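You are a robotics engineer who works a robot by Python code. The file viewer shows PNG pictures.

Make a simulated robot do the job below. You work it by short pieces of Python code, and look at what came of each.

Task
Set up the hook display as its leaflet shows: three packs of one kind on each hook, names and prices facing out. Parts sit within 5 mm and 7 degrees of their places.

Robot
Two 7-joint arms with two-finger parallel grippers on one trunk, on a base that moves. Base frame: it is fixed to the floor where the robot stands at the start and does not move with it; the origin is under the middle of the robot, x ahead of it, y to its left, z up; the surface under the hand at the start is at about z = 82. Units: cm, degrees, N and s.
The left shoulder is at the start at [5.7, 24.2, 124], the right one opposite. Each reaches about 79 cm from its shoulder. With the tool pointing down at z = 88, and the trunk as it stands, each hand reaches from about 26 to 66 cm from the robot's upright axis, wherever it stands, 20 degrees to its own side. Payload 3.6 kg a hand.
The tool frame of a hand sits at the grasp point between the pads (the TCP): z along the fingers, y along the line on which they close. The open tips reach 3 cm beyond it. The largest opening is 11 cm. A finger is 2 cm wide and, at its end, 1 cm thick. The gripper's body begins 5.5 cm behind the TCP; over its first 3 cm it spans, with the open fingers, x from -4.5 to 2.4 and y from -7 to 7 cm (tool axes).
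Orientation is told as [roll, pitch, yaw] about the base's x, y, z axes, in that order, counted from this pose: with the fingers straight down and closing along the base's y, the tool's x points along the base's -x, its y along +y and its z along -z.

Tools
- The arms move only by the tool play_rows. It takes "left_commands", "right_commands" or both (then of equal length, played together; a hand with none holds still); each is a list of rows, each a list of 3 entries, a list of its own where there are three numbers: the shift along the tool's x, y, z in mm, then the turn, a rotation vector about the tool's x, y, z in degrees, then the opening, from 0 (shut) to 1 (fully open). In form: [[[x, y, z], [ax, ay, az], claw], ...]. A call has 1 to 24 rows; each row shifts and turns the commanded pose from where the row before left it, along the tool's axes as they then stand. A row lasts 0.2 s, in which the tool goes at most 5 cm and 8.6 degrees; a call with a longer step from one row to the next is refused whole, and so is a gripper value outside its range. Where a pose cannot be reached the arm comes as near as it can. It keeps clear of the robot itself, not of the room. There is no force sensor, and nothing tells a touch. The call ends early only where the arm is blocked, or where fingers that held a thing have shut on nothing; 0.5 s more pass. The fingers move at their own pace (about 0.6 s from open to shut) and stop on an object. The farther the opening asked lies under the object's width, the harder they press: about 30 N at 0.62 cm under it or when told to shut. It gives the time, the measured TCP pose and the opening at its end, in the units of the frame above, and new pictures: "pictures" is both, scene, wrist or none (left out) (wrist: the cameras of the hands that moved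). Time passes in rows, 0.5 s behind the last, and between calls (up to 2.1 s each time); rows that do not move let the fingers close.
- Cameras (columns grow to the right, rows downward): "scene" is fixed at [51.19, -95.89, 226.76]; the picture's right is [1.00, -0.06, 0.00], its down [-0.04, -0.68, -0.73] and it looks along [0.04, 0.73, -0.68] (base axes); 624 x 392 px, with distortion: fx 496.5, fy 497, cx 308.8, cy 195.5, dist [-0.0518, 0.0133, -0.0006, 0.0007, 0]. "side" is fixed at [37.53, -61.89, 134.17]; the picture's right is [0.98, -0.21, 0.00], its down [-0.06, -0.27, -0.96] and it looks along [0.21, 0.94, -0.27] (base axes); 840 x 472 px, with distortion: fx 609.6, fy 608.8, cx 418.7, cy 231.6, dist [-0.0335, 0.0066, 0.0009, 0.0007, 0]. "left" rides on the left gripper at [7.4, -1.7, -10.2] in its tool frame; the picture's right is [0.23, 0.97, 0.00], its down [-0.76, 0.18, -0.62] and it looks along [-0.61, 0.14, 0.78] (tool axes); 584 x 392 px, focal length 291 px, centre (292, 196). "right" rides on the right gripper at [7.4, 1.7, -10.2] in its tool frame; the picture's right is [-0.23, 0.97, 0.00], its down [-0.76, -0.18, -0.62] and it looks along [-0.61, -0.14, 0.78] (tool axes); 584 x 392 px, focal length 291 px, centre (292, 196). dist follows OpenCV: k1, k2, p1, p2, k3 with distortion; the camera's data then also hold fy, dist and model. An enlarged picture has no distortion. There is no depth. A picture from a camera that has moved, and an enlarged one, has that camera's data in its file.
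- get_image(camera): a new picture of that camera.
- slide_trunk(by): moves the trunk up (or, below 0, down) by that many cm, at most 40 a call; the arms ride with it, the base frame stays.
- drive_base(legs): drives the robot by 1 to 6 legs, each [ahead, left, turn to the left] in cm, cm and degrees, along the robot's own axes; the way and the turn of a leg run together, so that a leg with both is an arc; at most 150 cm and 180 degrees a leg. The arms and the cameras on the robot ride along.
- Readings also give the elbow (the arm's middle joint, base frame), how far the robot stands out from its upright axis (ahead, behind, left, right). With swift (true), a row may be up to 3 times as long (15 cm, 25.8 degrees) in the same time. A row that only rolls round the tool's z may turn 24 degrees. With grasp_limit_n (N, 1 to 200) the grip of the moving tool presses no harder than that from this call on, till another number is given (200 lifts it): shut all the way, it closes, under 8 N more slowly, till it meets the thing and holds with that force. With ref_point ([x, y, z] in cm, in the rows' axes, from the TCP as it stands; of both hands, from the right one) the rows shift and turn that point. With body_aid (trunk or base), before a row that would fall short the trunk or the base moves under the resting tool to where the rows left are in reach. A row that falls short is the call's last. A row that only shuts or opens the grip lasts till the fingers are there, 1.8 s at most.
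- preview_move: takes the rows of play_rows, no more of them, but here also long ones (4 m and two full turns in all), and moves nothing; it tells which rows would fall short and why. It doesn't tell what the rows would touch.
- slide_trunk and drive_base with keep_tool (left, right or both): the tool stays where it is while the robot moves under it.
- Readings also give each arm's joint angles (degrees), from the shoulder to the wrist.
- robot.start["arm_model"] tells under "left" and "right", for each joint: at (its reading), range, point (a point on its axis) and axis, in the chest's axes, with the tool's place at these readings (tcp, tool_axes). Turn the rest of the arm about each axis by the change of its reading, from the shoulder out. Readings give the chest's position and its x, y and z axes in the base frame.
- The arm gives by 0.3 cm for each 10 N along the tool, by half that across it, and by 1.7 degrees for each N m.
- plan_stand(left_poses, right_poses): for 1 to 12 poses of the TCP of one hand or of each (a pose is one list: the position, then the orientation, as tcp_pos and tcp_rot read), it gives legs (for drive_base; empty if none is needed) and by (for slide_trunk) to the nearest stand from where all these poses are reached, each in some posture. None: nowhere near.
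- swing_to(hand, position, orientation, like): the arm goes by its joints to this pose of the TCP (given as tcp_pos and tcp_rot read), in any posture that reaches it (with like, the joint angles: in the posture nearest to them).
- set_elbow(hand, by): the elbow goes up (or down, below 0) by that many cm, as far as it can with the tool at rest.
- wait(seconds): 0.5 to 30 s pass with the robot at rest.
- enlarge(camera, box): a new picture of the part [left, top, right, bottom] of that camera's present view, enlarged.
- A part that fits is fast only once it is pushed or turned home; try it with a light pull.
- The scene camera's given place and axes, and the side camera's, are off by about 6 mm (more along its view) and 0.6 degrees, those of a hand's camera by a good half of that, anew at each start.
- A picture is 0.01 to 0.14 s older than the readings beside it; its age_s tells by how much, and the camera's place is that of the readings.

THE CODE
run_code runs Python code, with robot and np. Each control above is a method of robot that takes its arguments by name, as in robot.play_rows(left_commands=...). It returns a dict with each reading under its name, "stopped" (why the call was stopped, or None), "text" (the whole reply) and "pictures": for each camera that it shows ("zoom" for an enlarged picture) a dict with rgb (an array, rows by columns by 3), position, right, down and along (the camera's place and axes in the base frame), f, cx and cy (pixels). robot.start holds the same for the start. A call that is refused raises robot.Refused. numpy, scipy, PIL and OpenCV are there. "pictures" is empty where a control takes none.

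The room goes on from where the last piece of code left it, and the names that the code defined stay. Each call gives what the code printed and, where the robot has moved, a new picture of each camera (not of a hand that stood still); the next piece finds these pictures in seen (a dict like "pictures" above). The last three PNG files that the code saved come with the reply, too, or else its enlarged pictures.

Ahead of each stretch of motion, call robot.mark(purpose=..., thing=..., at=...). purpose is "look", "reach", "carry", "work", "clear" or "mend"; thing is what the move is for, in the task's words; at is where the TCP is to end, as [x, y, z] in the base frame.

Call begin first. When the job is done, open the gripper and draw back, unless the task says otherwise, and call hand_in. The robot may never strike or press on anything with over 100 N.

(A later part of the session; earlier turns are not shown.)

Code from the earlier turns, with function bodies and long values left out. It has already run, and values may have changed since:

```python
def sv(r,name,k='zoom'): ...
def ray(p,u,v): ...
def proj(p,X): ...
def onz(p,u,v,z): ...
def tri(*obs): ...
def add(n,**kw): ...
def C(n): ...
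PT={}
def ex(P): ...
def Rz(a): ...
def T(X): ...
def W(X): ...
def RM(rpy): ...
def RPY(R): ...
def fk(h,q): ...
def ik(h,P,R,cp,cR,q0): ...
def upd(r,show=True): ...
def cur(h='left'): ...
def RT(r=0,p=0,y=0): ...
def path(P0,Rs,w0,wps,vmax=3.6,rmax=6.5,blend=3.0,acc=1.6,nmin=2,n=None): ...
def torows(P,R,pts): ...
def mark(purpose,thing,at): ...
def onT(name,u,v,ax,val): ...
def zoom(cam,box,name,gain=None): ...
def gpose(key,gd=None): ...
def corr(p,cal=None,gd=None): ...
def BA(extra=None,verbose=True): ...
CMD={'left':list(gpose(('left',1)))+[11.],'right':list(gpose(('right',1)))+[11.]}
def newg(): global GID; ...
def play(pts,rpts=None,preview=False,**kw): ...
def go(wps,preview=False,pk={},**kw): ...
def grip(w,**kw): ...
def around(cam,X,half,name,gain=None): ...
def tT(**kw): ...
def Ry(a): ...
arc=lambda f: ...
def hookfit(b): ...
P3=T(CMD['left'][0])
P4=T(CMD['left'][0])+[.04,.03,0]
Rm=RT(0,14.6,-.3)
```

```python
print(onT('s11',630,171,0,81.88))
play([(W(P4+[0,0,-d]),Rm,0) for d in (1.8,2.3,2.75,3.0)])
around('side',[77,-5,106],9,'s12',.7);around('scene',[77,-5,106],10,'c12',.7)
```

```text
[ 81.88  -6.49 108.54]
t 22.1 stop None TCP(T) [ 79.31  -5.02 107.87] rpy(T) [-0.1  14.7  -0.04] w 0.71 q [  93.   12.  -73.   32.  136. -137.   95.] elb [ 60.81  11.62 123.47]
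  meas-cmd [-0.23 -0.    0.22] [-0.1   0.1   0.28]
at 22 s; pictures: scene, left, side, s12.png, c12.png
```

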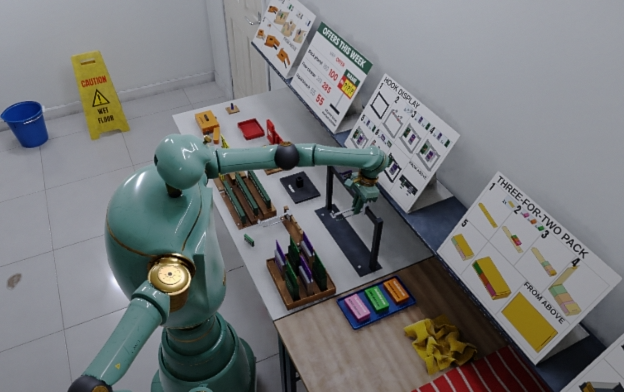

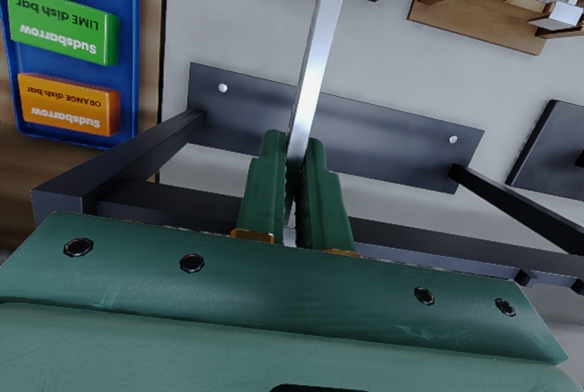

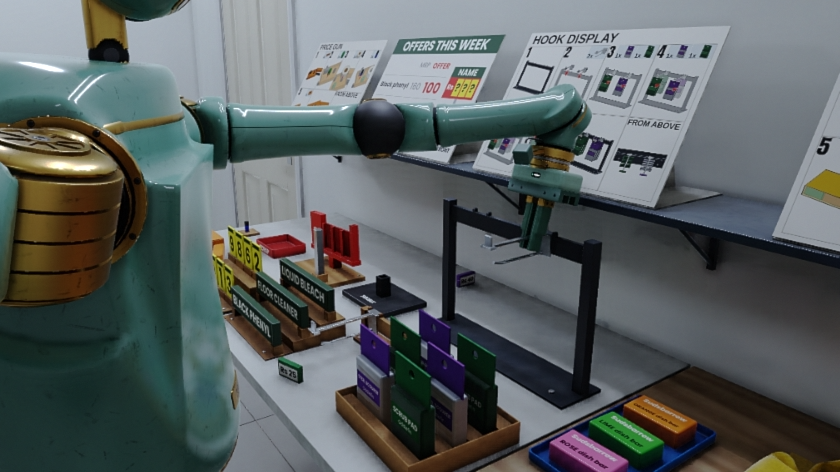

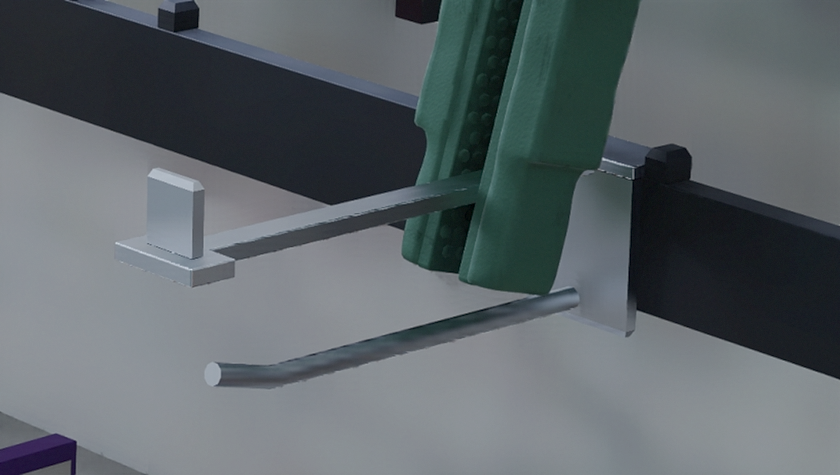

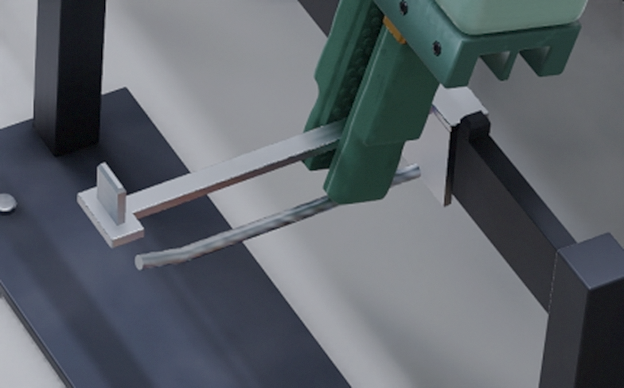

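```python
print(onT('s12',635,169,0,81.88))
BA(ex,verbose=False)
for n in ['Asfl','Asfr','Asrl','Apfl','Apfr','Atip','p1fr','p4fl','p4fr','p4rr']: print(n,T(PT[n]))
mark('clear','first hook',W([78,-5,114]))
grip(3.0)
mark('reach','second hook',W([61.3,19.52,89.7]))
go([([78.5,-5,116],RT(0,8,0),3),([61.3,19.52,106],RT(),3),([61.3,19.52,89.7],RT(),3)],blend=5,vmax=4.2)
grip(0)
zoom('left',[130,60,430,260],'l13');around('side',[58,19.5,87.5],9,'s13',.8);around('scene',[58,19.5,87.5],10,'c13',.8)
```

```text
[ 81.88  -6.61 107.11]
Asfl [63.76 21.02 88.62]
Asfr [63.75 18.04 88.59]
Asrl [65.16 20.98 88.69]
Apfl [51.39 20.66 88.28]
Apfr [51.42 18.36 88.26]
Atip [53.2  19.53 85.42]
p1fr [ 82.21  12.72 106.83]
p4fl [ 82.17  -6.61 106.88]
p4fr [ 82.19  -7.2  106.87]
p4rr [ 82.99  -7.17 106.86]
t 22.7 stop None TCP(T) [ 79.44  -5.02 107.74] rpy(T) [ 0.   14.5  -0.04] w 3.04 q [  93.   12.  -73.   33.  136. -137.   95.] elb [ 61.11  11.87 123.74]
  meas-cmd [-0.1  -0.    0.09] [-0.   -0.1   0.26]
t 26.6 stop None TCP(T) [61.11 19.43 89.76] rpy(T) [-0.1   0.   -0.04] w 3.04 q [ 54.  76. -75. 122.  94. -88.  96.] elb [ 49.62  44.3  117.8 ]
  meas-cmd [-0.19 -0.09  0.06] [-0.1   0.   -0.04]
t 27.1 stop None TCP(T) [61.14 19.46 89.71] rpy(T) [-0.1   0.1  -0.04] w 0.71 q [ 54.  76. -75. 122.  94. -88.  96.] elb [ 49.62  44.3  117.8 ]
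  meas-cmd [-0.16 -0.06  0.01] [-0.1   0.1  -0.04]
at 27 s; pictures: scene, left, side, l13.png, s13.png, c13.png
```

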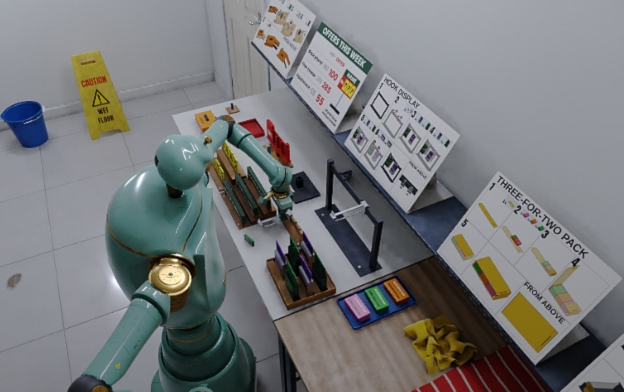

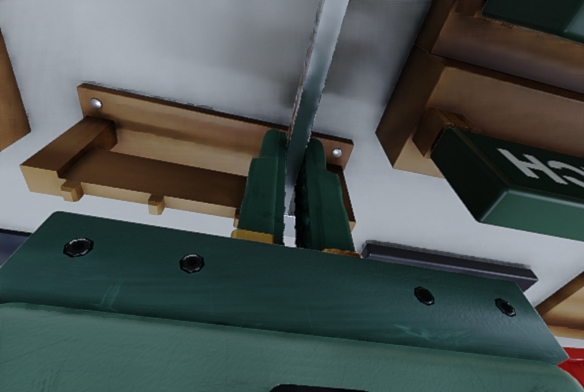

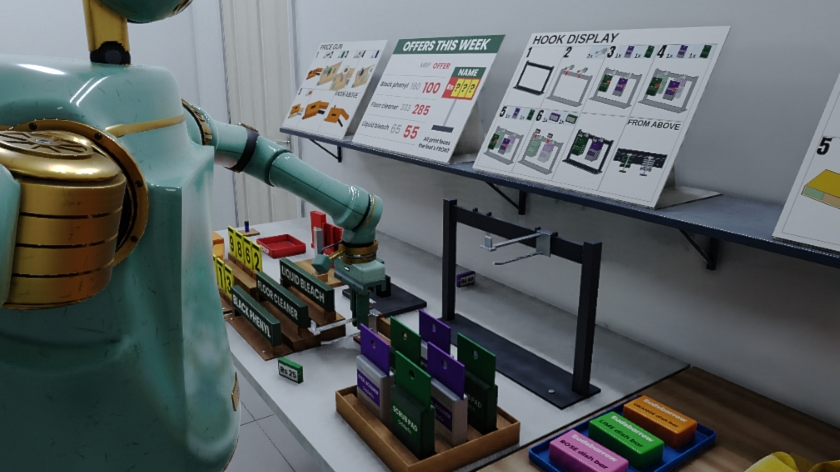

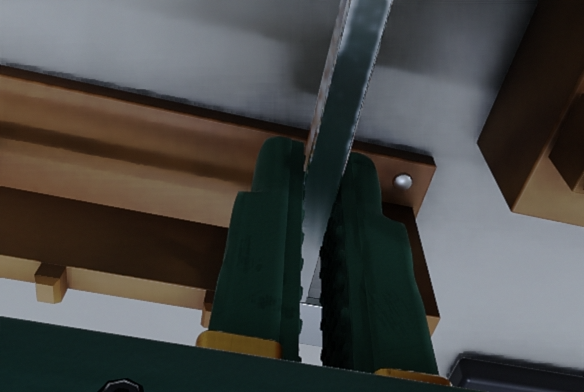

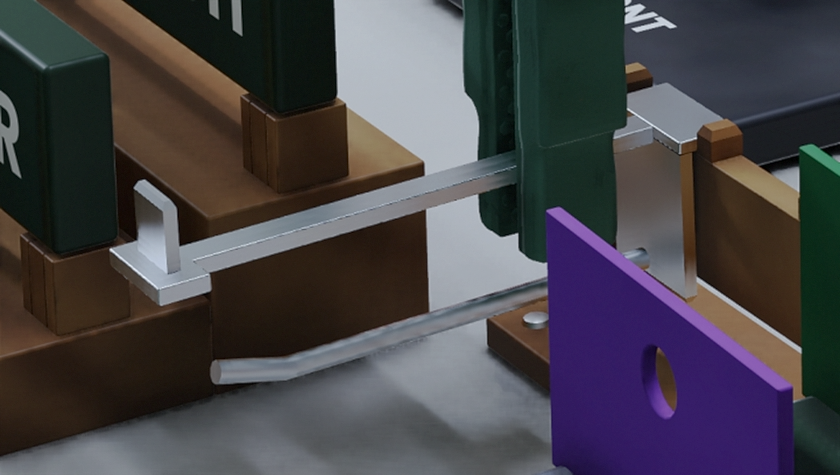

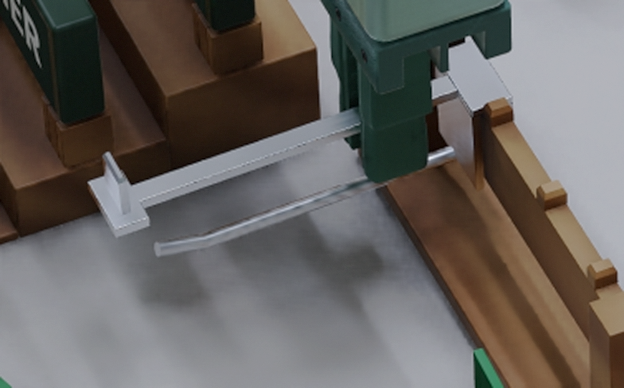

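```python
CMD['left'][0]=CMD['left'][0]+W([-.14,-.04,.07])
mark('carry','second hook',W([79.25,11.08,108.25]))
p0=T(CMD['left'][0])
go([(p0+[0,0,9],RT(),0),([73,11.08,111.1],RT(),0),([78.75,11.08,111.1],RT(),0)],blend=[4,3],vmax=4)
around('side',[77,11,107.5],9,'s14',.7);around('scene',[77,11,107.5],10,'c14',.7);around('side',[76,-5,106],8,'s14b',.7)
```

```text
t 30.0 stop None TCP(T) [ 78.87  11.17 111.16] rpy(T) [-0.1   0.   -0.04] w 0.71 q [  90.   49.  -69.   81.  133. -134.  102.] elb [ 59.58  31.48 122.63]
  meas-cmd [0.12 0.09 0.06] [-0.1   0.   -0.04]
at 30 s; pictures: scene, left, side, s14.png, c14.png, s14b.png
```

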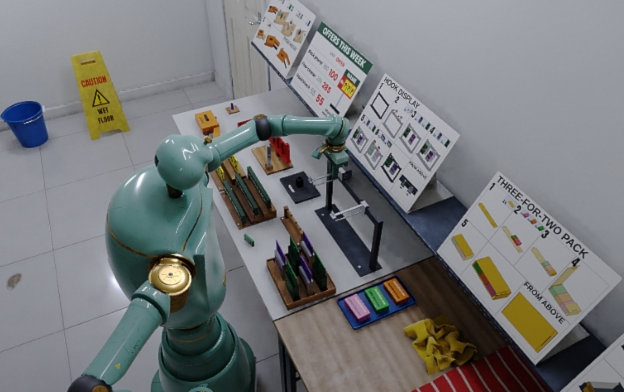

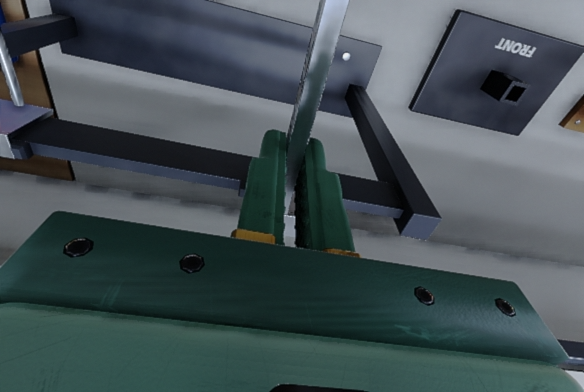

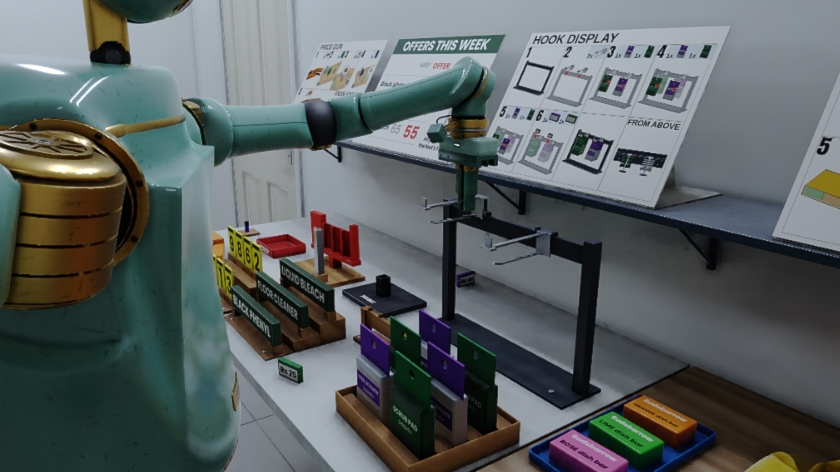

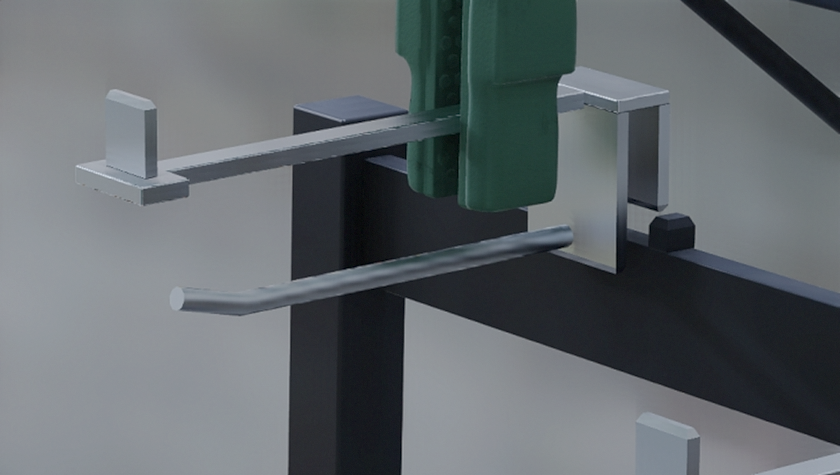

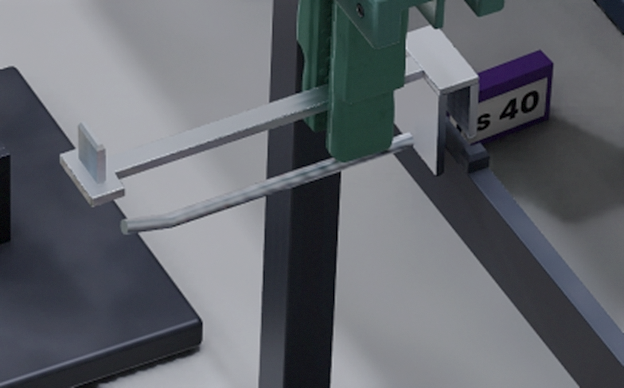

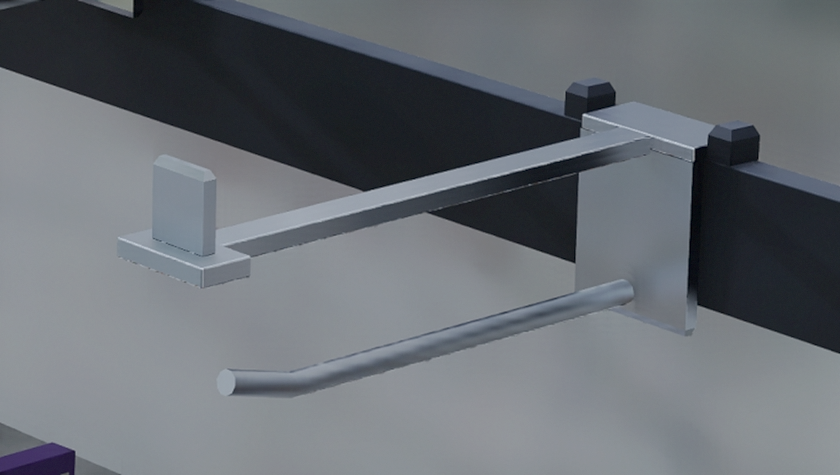

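```python
hookfit([tT(s14=u,c14=v)[0] for u,v in [((176,299),(124,228)),((141,189),(91,200)),((618,101),(440,91)),((669,91),(479,78))]])
print('pip fr',tT(s14=(666,254),c14=(469,175)),onT('s14',666,254,0,82.2),'fl',onT('s14',649,246,0,82.2))
print([onT('s14',*u,1,9.6) for u in [(618,101),(669,91)]])
zoom('left',[370,190,460,250],'l14',.6);zoom('left',[205,160,275,210],'l14b',.6);around('scene',[76,-5,106],9,'c14b',.7)
```

```text
[[ 70.71  11.14 107.  ]
 [ 68.94   9.94 109.84]
 [ 81.31   9.59 110.17]
 [ 82.74   9.57 110.21]]
tilt -0.06562906654033852 [0.01 0.02 0.02 0.02] plate inner bottom (81.58+106.38j) lip inner bottom (82.44+107.63j)
pip fr (array([ 82.19,   8.85, 106.79]), [0.02, 0.02]) [ 82.2    8.9  106.79] fl [ 82.2    9.46 106.85]
[array([ 81.3 ,   9.6 , 110.17]), array([ 82.74,   9.6 , 110.21])]
at 30 s; pictures: l14.png, l14b.png, c14b.png
```

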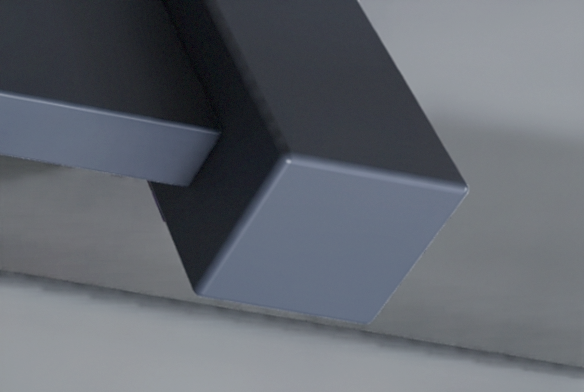

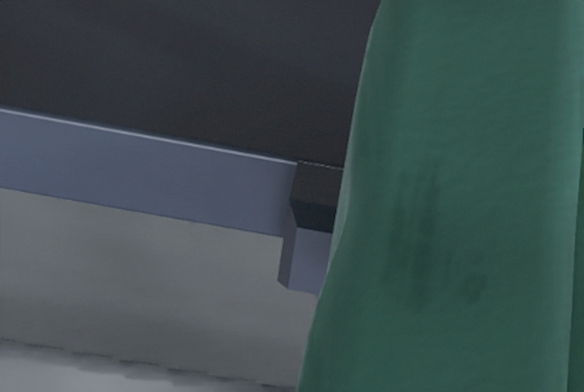

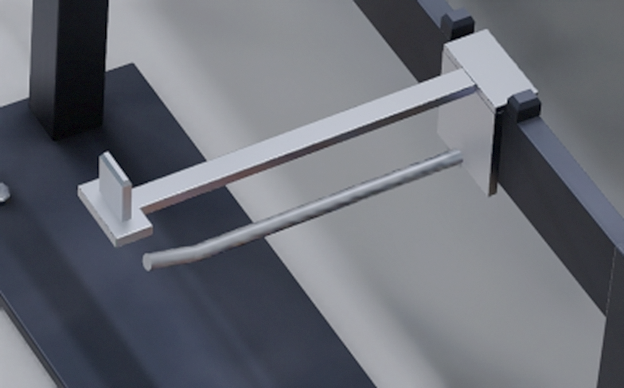

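```python
HB=[tT(s14b=u,c14b=v)[0] for u,v in [((226,383),(147,262)),((202,269),(115,240)),((693,149),(495,109)),((117,238),(79,187)),((583,115),(443,46))]];print(np.array(HB))
print(onT('l14b',298,161,2,106.82),onT('l14',222,130,2,106.82),T(cur()[0]))
dn=(HB[2][0]+HB[4][0])/2-81.31;print(dn)
assert .4<dn<.65
P5=np.array([78.75+dn+.02,11.08,110.9])
play([(W(p),RT(),0) for p in [P5+[-.3,0,.05],P5+[-.05,0,0],P5,P5+[0,0,-.25],P5+[0,0,-.6],P5+[0,0,-1.0],P5+[0,0,-1.2]]])
around('side',[77,11,107.5],9,'s15',.7);around('scene',[77,11,107.5],10,'c15',.7)
```

```text
[[ 71.21  -5.09 103.94]
 [ 69.38  -6.35 106.83]
 [ 81.75  -6.63 107.14]
 [ 69.44  -3.95 106.78]
 [ 81.71  -3.7  107.16]]
[ 82.18   8.87 106.82] [ 82.15  19.55 106.82] [ 78.87  11.17 111.16]
0.41851036222385574
t 31.7 stop None TCP(T) [ 79.13  11.2  109.66] rpy(T) [-0.2   0.3  -0.04] w 0.71 q [  88.   49.  -68.   80.  131. -132.  100.] elb [ 59.6   31.28 121.67]
  meas-cmd [-0.06  0.12 -0.04] [-0.2   0.3  -0.04]
at 32 s; pictures: scene, left, side, s15.png, c15.png
```

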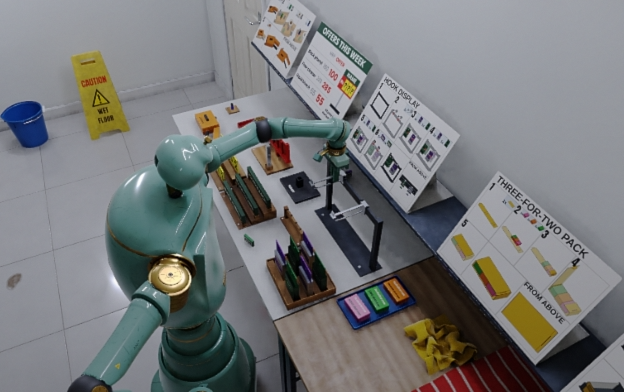

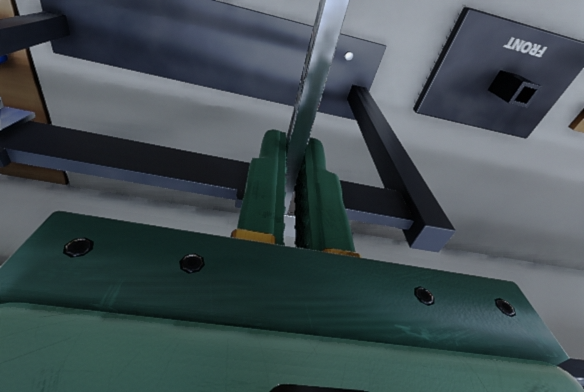

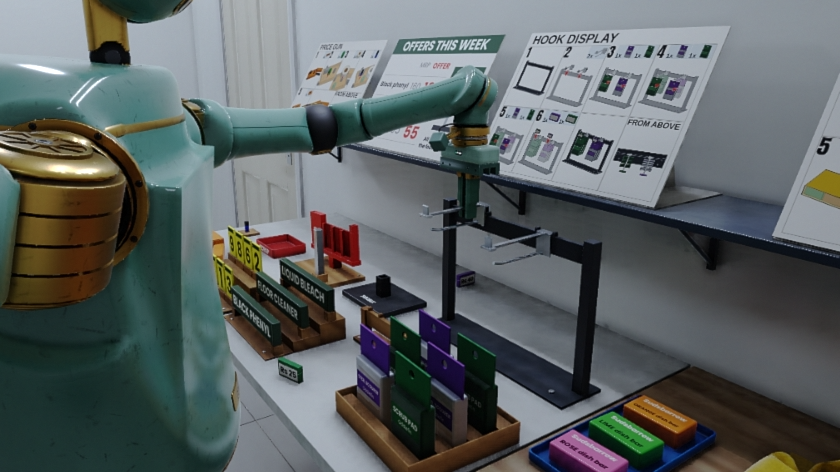

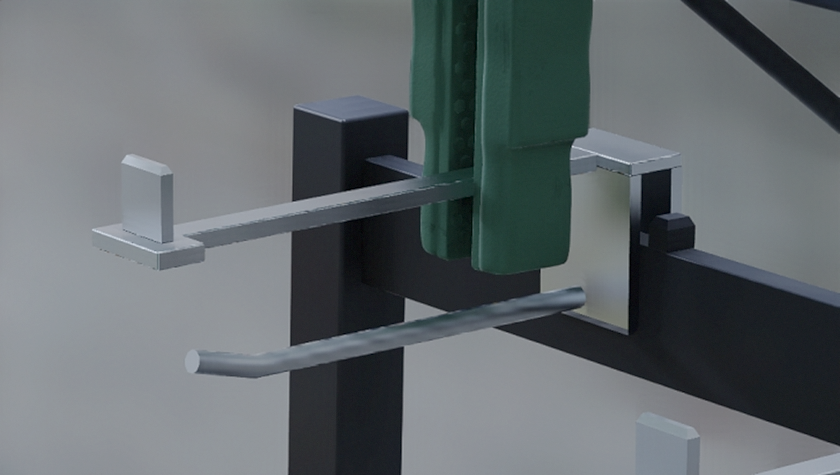

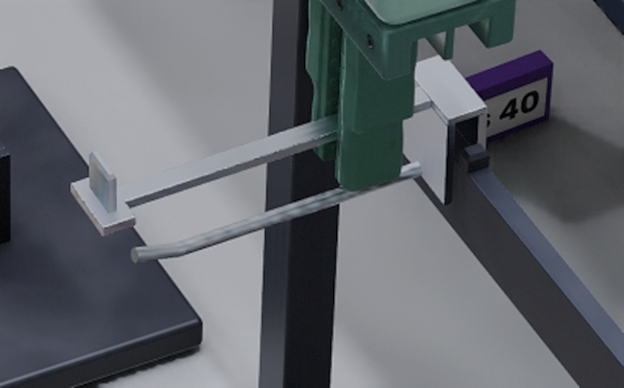

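```python
play([(W([P5[0],P5[1],z]),RT(),0) for z in (109.3,108.75,108.3,108.02)])
around('side',[77,11,106],9,'s16',.7);around('scene',[77,11,106],10,'c16',.7)
PK={}
for k in ['P1','G1','G2','P2','P3','G3']:
    a,b=T(PT[k+'l']),T(PT[k+'r']);PK[k]=((a+b)/2,np.degrees(np.arctan2(-(a-b)[0],(a-b)[1])));print(k,PK[k],np.linalg.norm(a-b))
around('side',[51.7,-2,93.5],6,'s16p')
```

```text
t 32.8 stop None TCP(T) [ 79.16  11.19 108.21] rpy(T) [ 0.    0.   -0.14] w 0.71 q [  86.   49.  -68.   80.  128. -130.   99.] elb [ 59.59  31.61 121.01]
  meas-cmd [-0.02  0.11  0.19] [ 0.    0.   -0.14]
P1 (array([51.69, -1.92, 96.02]), np.float64(-1.968362683115984)) 8.337372157172142
G1 (array([ 51.33, -12.21,  96.01]), np.float64(-2.1415757283755066)) 8.31642566875196
G2 (array([56.92, -2.02, 96.02]), np.float64(-2.4408130431516164)) 8.389186908889872
P2 (array([ 56.5 , -12.45,  96.03]), np.float64(-2.1660561380647176)) 8.314924542447274
P3 (array([62.1 , -2.25, 96.  ]), np.float64(-2.4288455196847174)) 8.317487981732636
G3 (array([ 61.72, -12.62,  96.01]), np.float64(-2.297363077600489)) 8.308357778743174
at 33 s; pictures: scene, left, side, s16.png, c16.png, s16p.png
```

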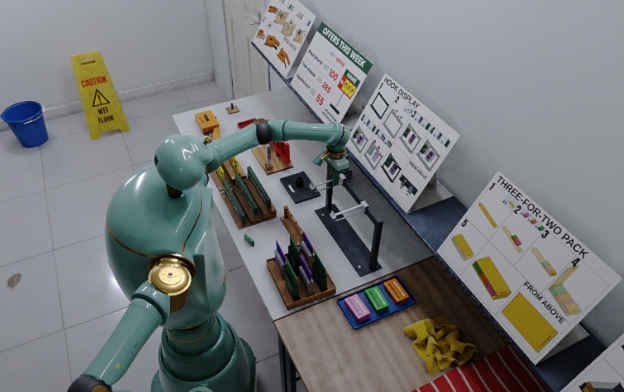

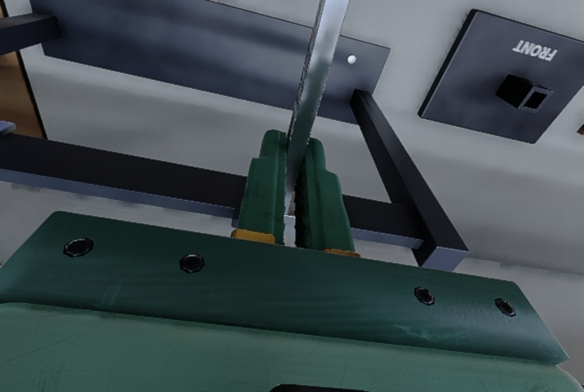

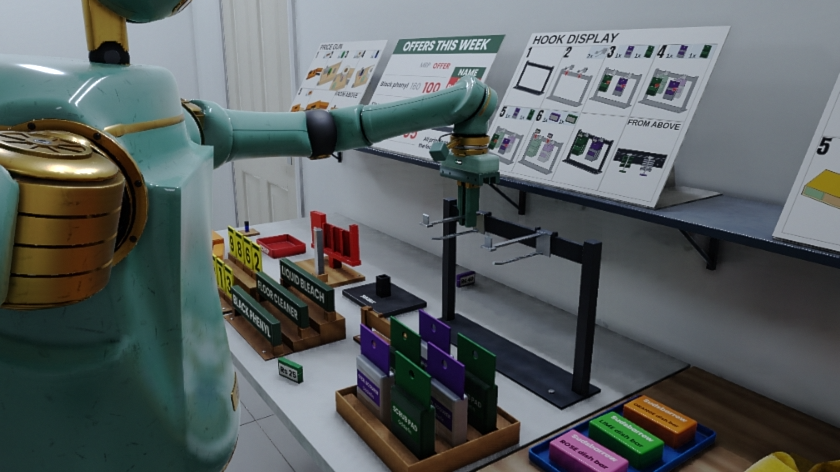

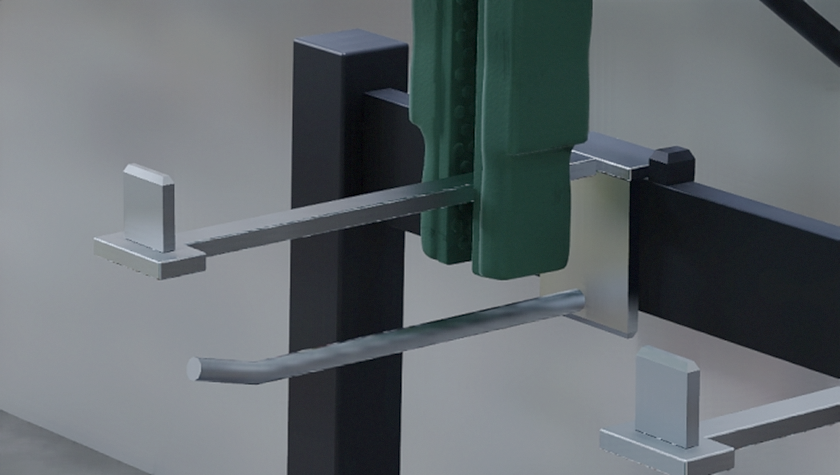

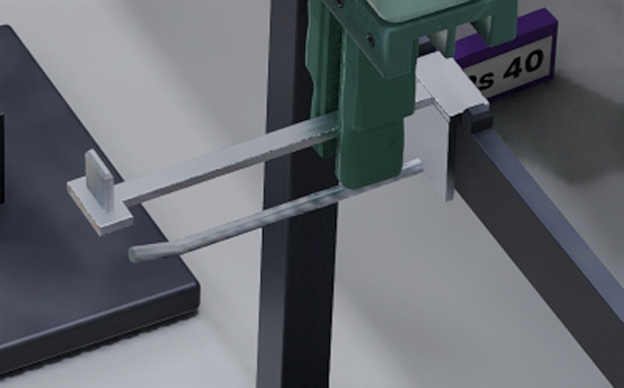

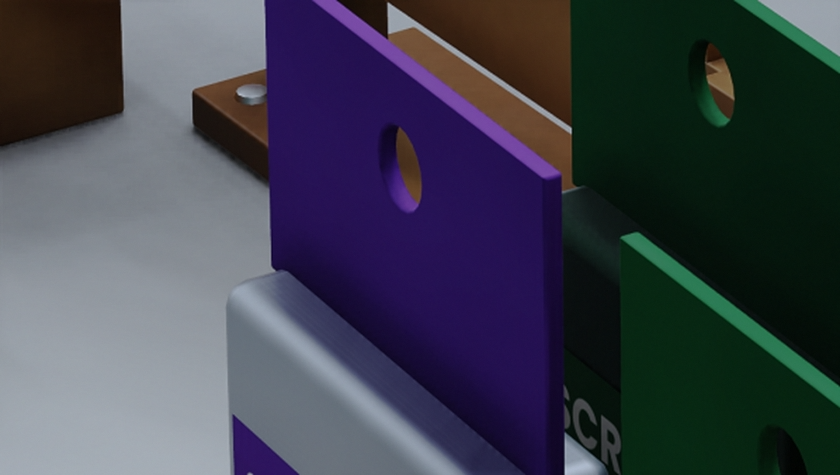

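```python
print([onT('s16p',*u,0,51.54) for u in [(400,168),(389,124),(412,212)]])
mark('clear','second hook',W([79,11,114]))
grip(3.5)
c=PK['P1'][0]
mark('reach','first purple pack',W([c[0],c[1],96.6]))
go([([78.5,11.08,116],RT(),5),([c[0]+3,c[1]+1,109],RT(0,0,-2.2),9.3),([c[0],c[1],100.3],RT(0,0,-2.2),9.3)],blend=5,vmax=4.2)
zoom('left',[120,50,460,280],'l17')
print(proj(C('l17'),[PT[k] for k in ['P1l','P1r','G1l','G2l','G2r']]))
```

```text
[array([51.54, -1.89, 94.45]), array([51.54, -1.61, 95.03]), array([51.54, -2.21, 93.89])]
t 33.5 stop None TCP(T) [ 79.35  11.01 107.99] rpy(T) [ 0.1   0.   -0.14] w 3.54 q [  86.   49.  -68.   80.  128. -130.   99.] elb [ 59.76  31.65 120.84]
  meas-cmd [ 0.16 -0.07 -0.03] [ 0.1  -0.   -0.14]
t 36.7 stop None TCP(T) [ 51.76  -1.94 100.34] rpy(T) [-0.    0.1  -2.44] w 9.32 q [  81.   37.  -84.  130.  118. -116.  150.] elb [ 60.43  25.62 117.64]
  meas-cmd [ 0.07 -0.01  0.04] [ 0.    0.1  -0.24]
[[420.83 177.2 ]
 [164.67 125.31]
 [ 98.8  112.31]
 [373.51 291.55]
 [157.61 254.91]]
at 37 s; pictures: scene, left, side, l17.png
```

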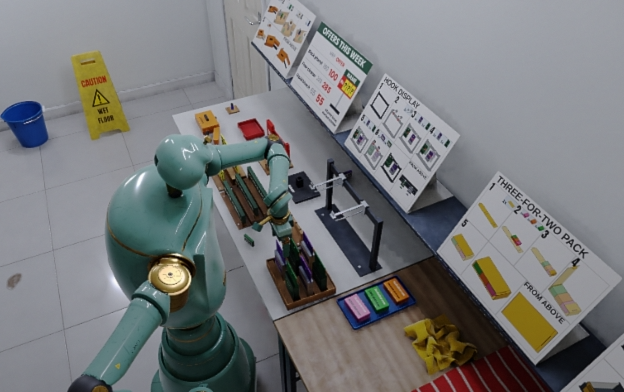

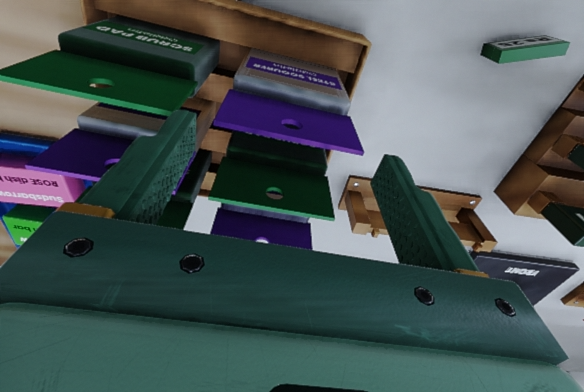

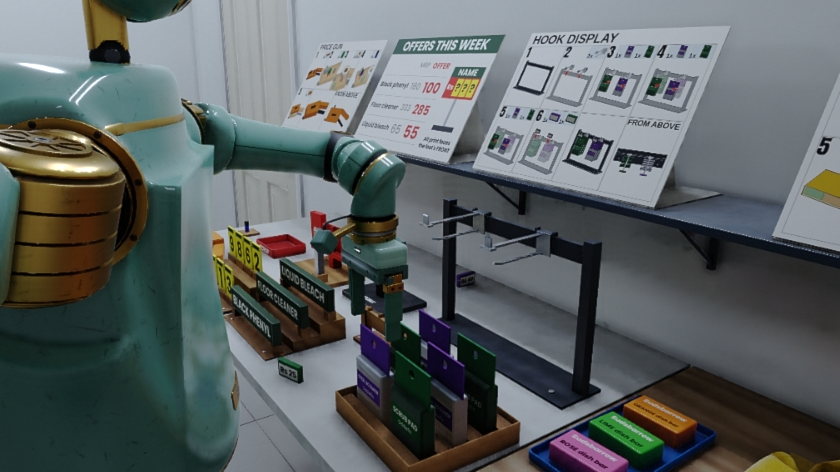

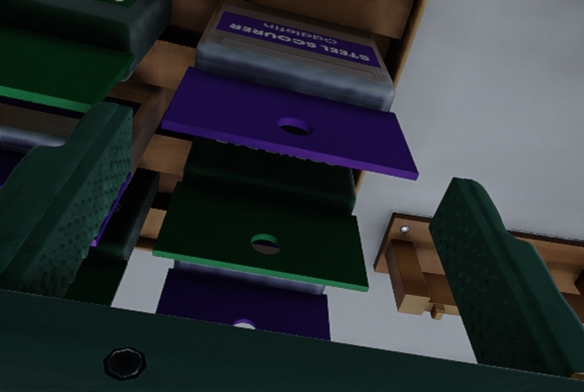

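```python
for n,v in dict(P1l=(418,176),P1r=(160,127),G2l=(368,289),G2r=(153,253),hsR=(404,229)).items(): add(n,l17=v);print(n,onT('l17',*v,2,T(PT[n])[2]),T(PT[n]))
zoom('left',[470,20,584,80],'l17g')
go([([c[0],c[1]-.12,96.6],RT(0,0,-2.2),9.3)],vmax=2)
grip(0,grasp_limit_n=20)
zoom('left',[120,50,460,280],'l18')
```

```text
P1l [51.8   2.14 96.03] [51.83  2.24 96.03]
P1r [51.62 -6.23 96.02] [51.54 -6.09 96.02]
G2l [57.01  1.92 96.01] [57.1   2.17 96.01]
G2r [56.68 -6.38 96.03] [56.74 -6.21 96.03]
hsR [62.81  7.78 82.7 ] [62.84  8.03 82.7 ]
t 37.9 stop None TCP(T) [51.87 -2.08 96.61] rpy(T) [-0.    0.1  -2.44] w 9.32 q [  75.   37.  -86.  128.  110. -114.  148.] elb [ 60.01  25.82 114.73]
  meas-cmd [ 0.19 -0.04  0.01] [ 0.    0.1  -0.24]
t 38.7 stop None TCP(T) [51.76 -2.19 96.51] rpy(T) [ 0.    0.2  -2.44] w 8.32 q [  75.   37.  -86.  128.  110. -114.  147.] elb [ 60.01  25.82 114.73]
  meas-cmd [ 0.08 -0.15 -0.09] [ 0.01  0.2  -0.24]
at 39 s; pictures: scene, left, side, l17g.png, l18.png
```

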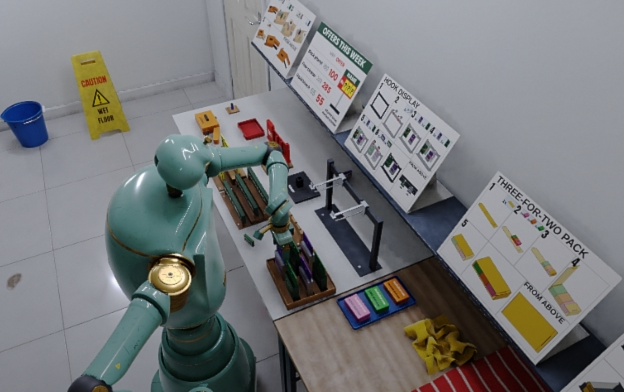

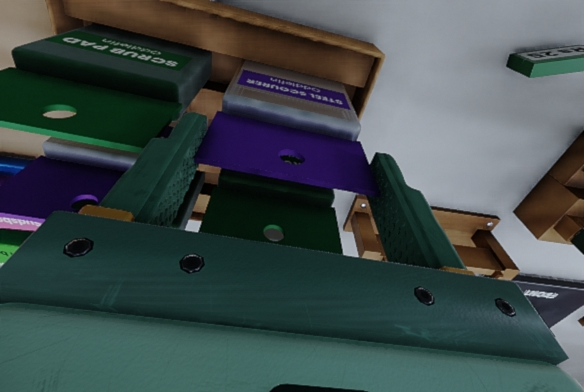

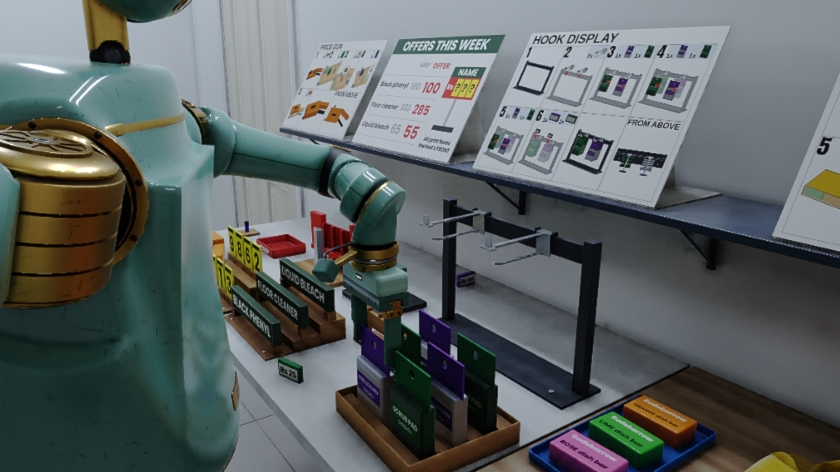

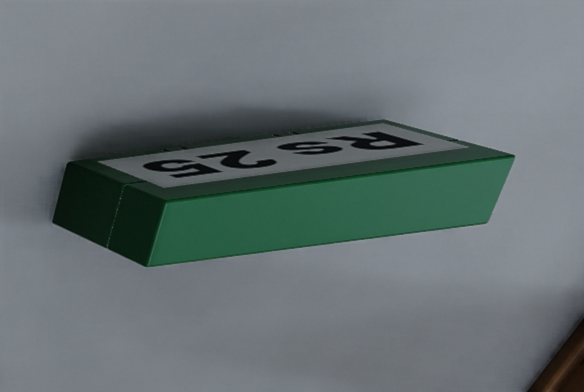

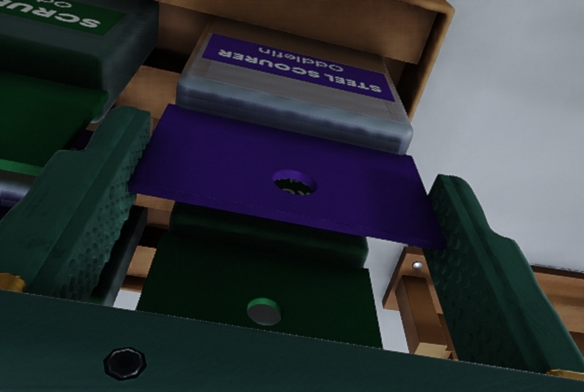

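```python
for n,v in dict(gt_fl=(515,155),gt_rl=(488,223),gt_fr=(166,200),gt_rr=(146,267)).items(): add(n,l17g=v)
def carry(t,yaw=0):
    p0=T(CMD['left'][0]);R=CMD['left'][1]
    go([([p0[0],p0[1],112.6],R,0),([66,t,112.6],RT(0,0,yaw),0),([66,t,106.05],RT(0,0,yaw),0),([70.2,t,106.05],RT(0,0,yaw),0)],blend=[4,3,2,0],vmax=3.2)
mark('carry','first purple pack',W([79.9,-5.07,105.6]))
carry(-5.07)
around('side',[73,-5,104.5],8,'s19',.7);around('scene',[73,-5,104.5],9,'c19',.7);zoom('left',[190,100,400,240],'l19',.8)
```

```text
t 42.2 stop None TCP(T) [ 70.33  -5.07 106.18] rpy(T) [-0.3   0.1  -0.04] w 8.32 q [  86.   32.  -74.   89.  126. -125.  122.] elb [ 61.61  22.33 120.26]
  meas-cmd [ 0.13 -0.    0.13] [-0.3   0.1  -0.04]
at 42 s; pictures: scene, left, side, s19.png, c19.png, l19.png
```

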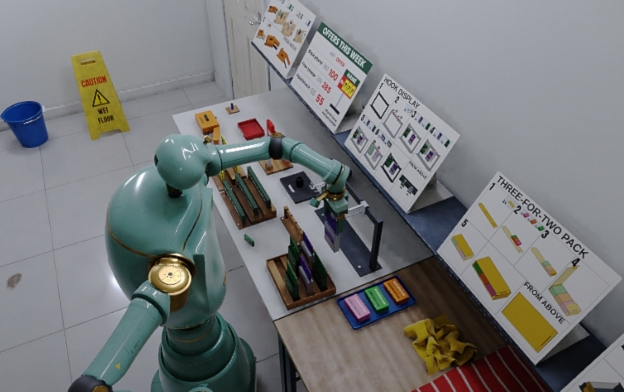

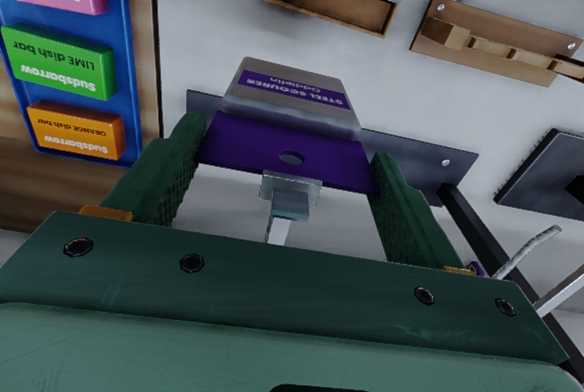

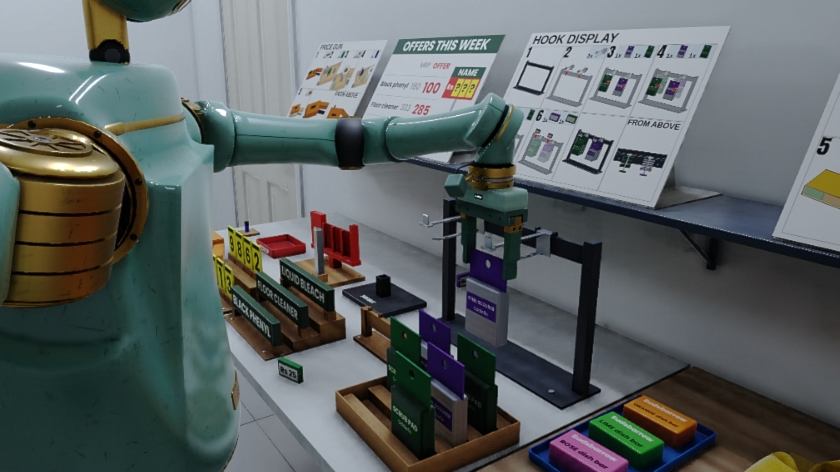

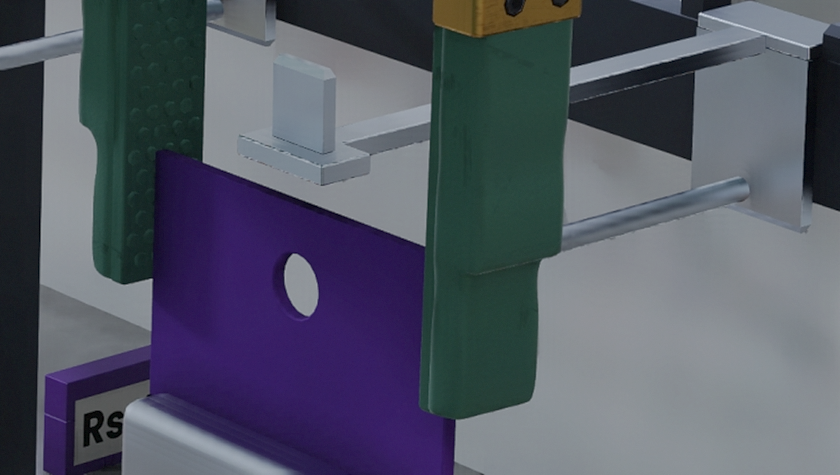

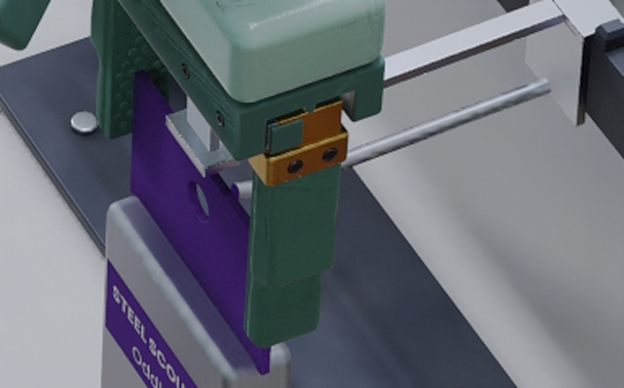

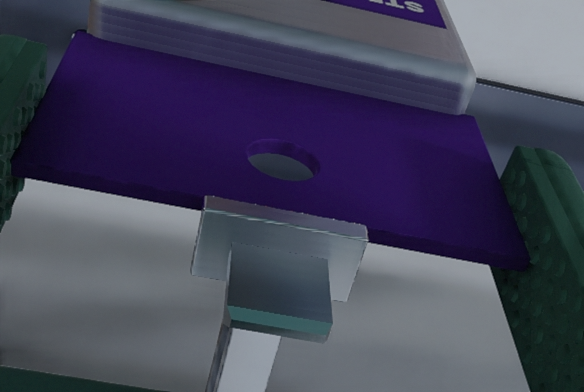

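```python
print('hole',tT(s19=(296,286),c19=(198,201),l19=(284,160)),tT(s19=(296,286),l19=(284,160)))
print('plat',tT(s19=(320,168),l19=(204,208)),tT(s19=(238,135),l19=(367,240)))
print('root',onT('s19',743,188,0,81.75),'tip',HB[0])
```

```text
hole (array([ 70.01,  -5.06, 104.04]), [0.01, 0.02, 0.02]) (array([ 70.03,  -5.06, 104.03]), [0.01, 0.01])
plat (array([ 69.41,  -6.33, 106.81]), [0.04, 0.04]) (array([ 69.43,  -3.97, 106.82]), [0.02, 0.02])
root [ 81.75  -5.13 103.86] tip [ 71.21  -5.09 103.94]
at 42 s; pictures: none, as the robot has not moved
```

```python
def slide(t,n,dz=0,yaw=0):
    R=RT(0,0,yaw)
    go([([71.3,t,105.92+dz],R,0),([73,t,105.72+dz],R,0),([n,t,105.8+dz],R,0),([n,t,105.48+dz-(79.9-n)*.027],R,0)],vmax=1.6,acc=.7,blend=.3)
slide(-5.13,79.9)
around('side',[77,-5,101],12,'s20',.7)
```

```text
t 44.3 stop None TCP(T) [ 80.18  -5.02 105.52] rpy(T) [-0.3   0.   -0.04] w 8.32 q [  87.   22.  -69.   58.  117. -124.   99.] elb [ 61.76  16.98 120.3 ]
  meas-cmd [0.28 0.11 0.04] [-0.3   0.   -0.04]
at 44 s; pictures: scene, left, side, s20.png
```

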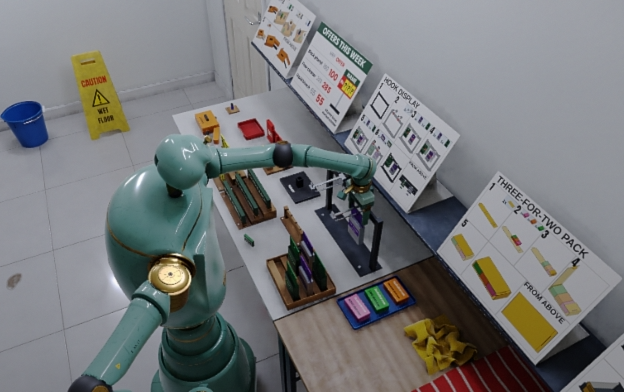

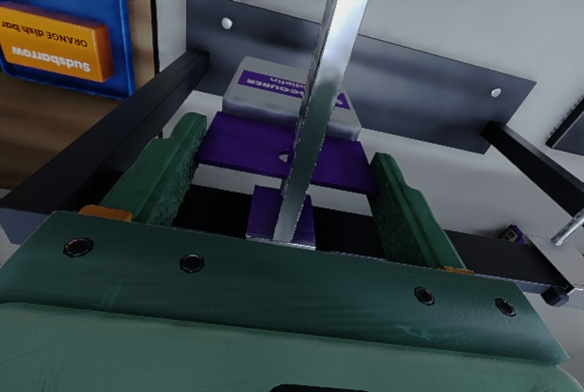

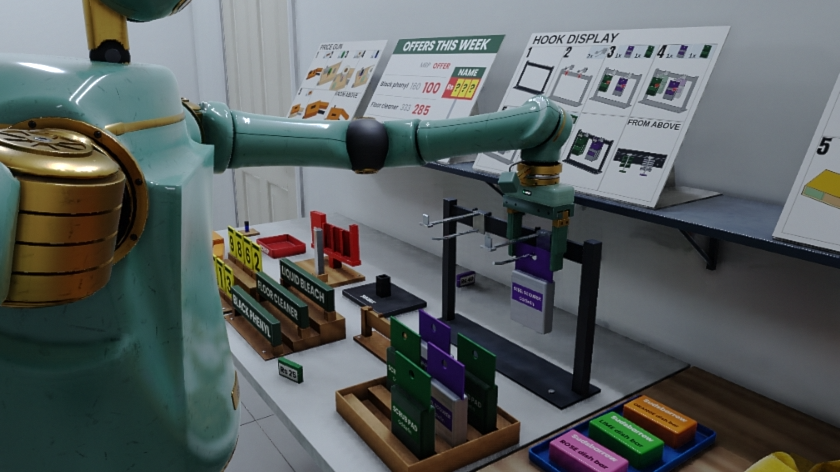

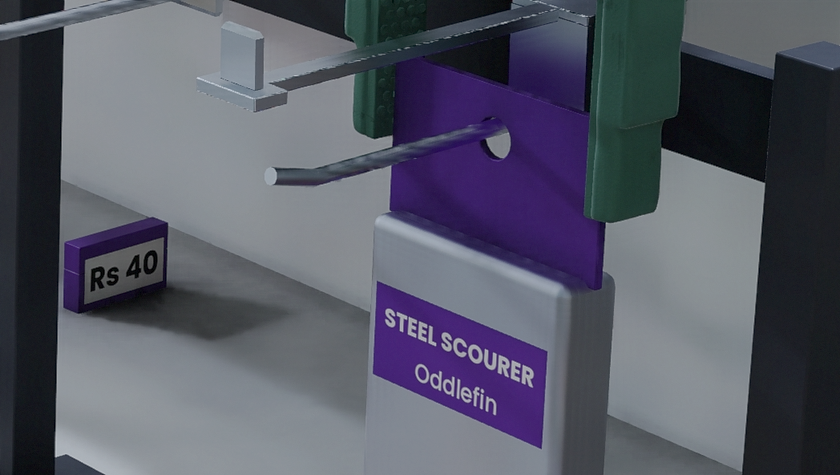

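```python
print('hole',onT('s20',495,139,1,-5.12))
def fetch(k,name,prev,w,z=96.6):
    c=PK[k][0]+[0,-.14,0];p0=T(CMD['left'][0]);R=CMD['left'][1]
    mark('clear',prev,W(p0+[-2,0,7]))
    grip(9.8)
    mark('reach',name,W([c[0],c[1],96.6]))
    go([(p0+[-3,0,8.5],R,9.8),([c[0]+1,c[1],113 if abs(c[1]-p0[1])>5 else 110],RT(0,0,-2.2),w),([c[0],c[1],102],RT(0,0,-2.2),w),([c[0],c[1],z],RT(0,0,-2.2),w)],blend=[3,5,2,0],vmax=4)
fetch('G1','first green pack','first purple pack',10.2)
grip(0)
around('side',[77,-5,101],12,'s21',.7);around('scene',[77,3,103],16,'c21',.7);around('side',[76,11,106],8,'s21b',.7)
```

```text
hole [ 79.84  -5.12 103.43]
t 44.9 stop None TCP(T) [ 79.97  -5.16 105.5 ] rpy(T) [-0.3   0.   -0.04] w 9.86 q [  87.   22.  -69.   58.  117. -124.   99.] elb [ 61.66  17.19 120.43]
  meas-cmd [ 0.07 -0.03  0.02] [-0.3   0.   -0.04]
t 48.6 stop None TCP(T) [ 51.23 -12.4   96.66] rpy(T) [ 0.1  -0.3  -2.14] w 10.14 q [  79.   18.  -88.  110.  111. -113.  149.] elb [ 60.28  15.09 115.17]
  meas-cmd [-0.1  -0.06  0.06] [ 0.09 -0.3   0.06]
t 49.9 stop None TCP(T) [ 51.21 -12.45  96.71] rpy(T) [ 0.1  -0.3  -2.14] w 8.35 q [  78.   18.  -87.  110.  111. -114.  149.] elb [ 60.1   15.15 114.54]
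  meas-cmd [-0.12 -0.1   0.11] [ 0.09 -0.3   0.06]
at 50 s; pictures: scene, left, side, s21.png, c21.png, s21b.png
```

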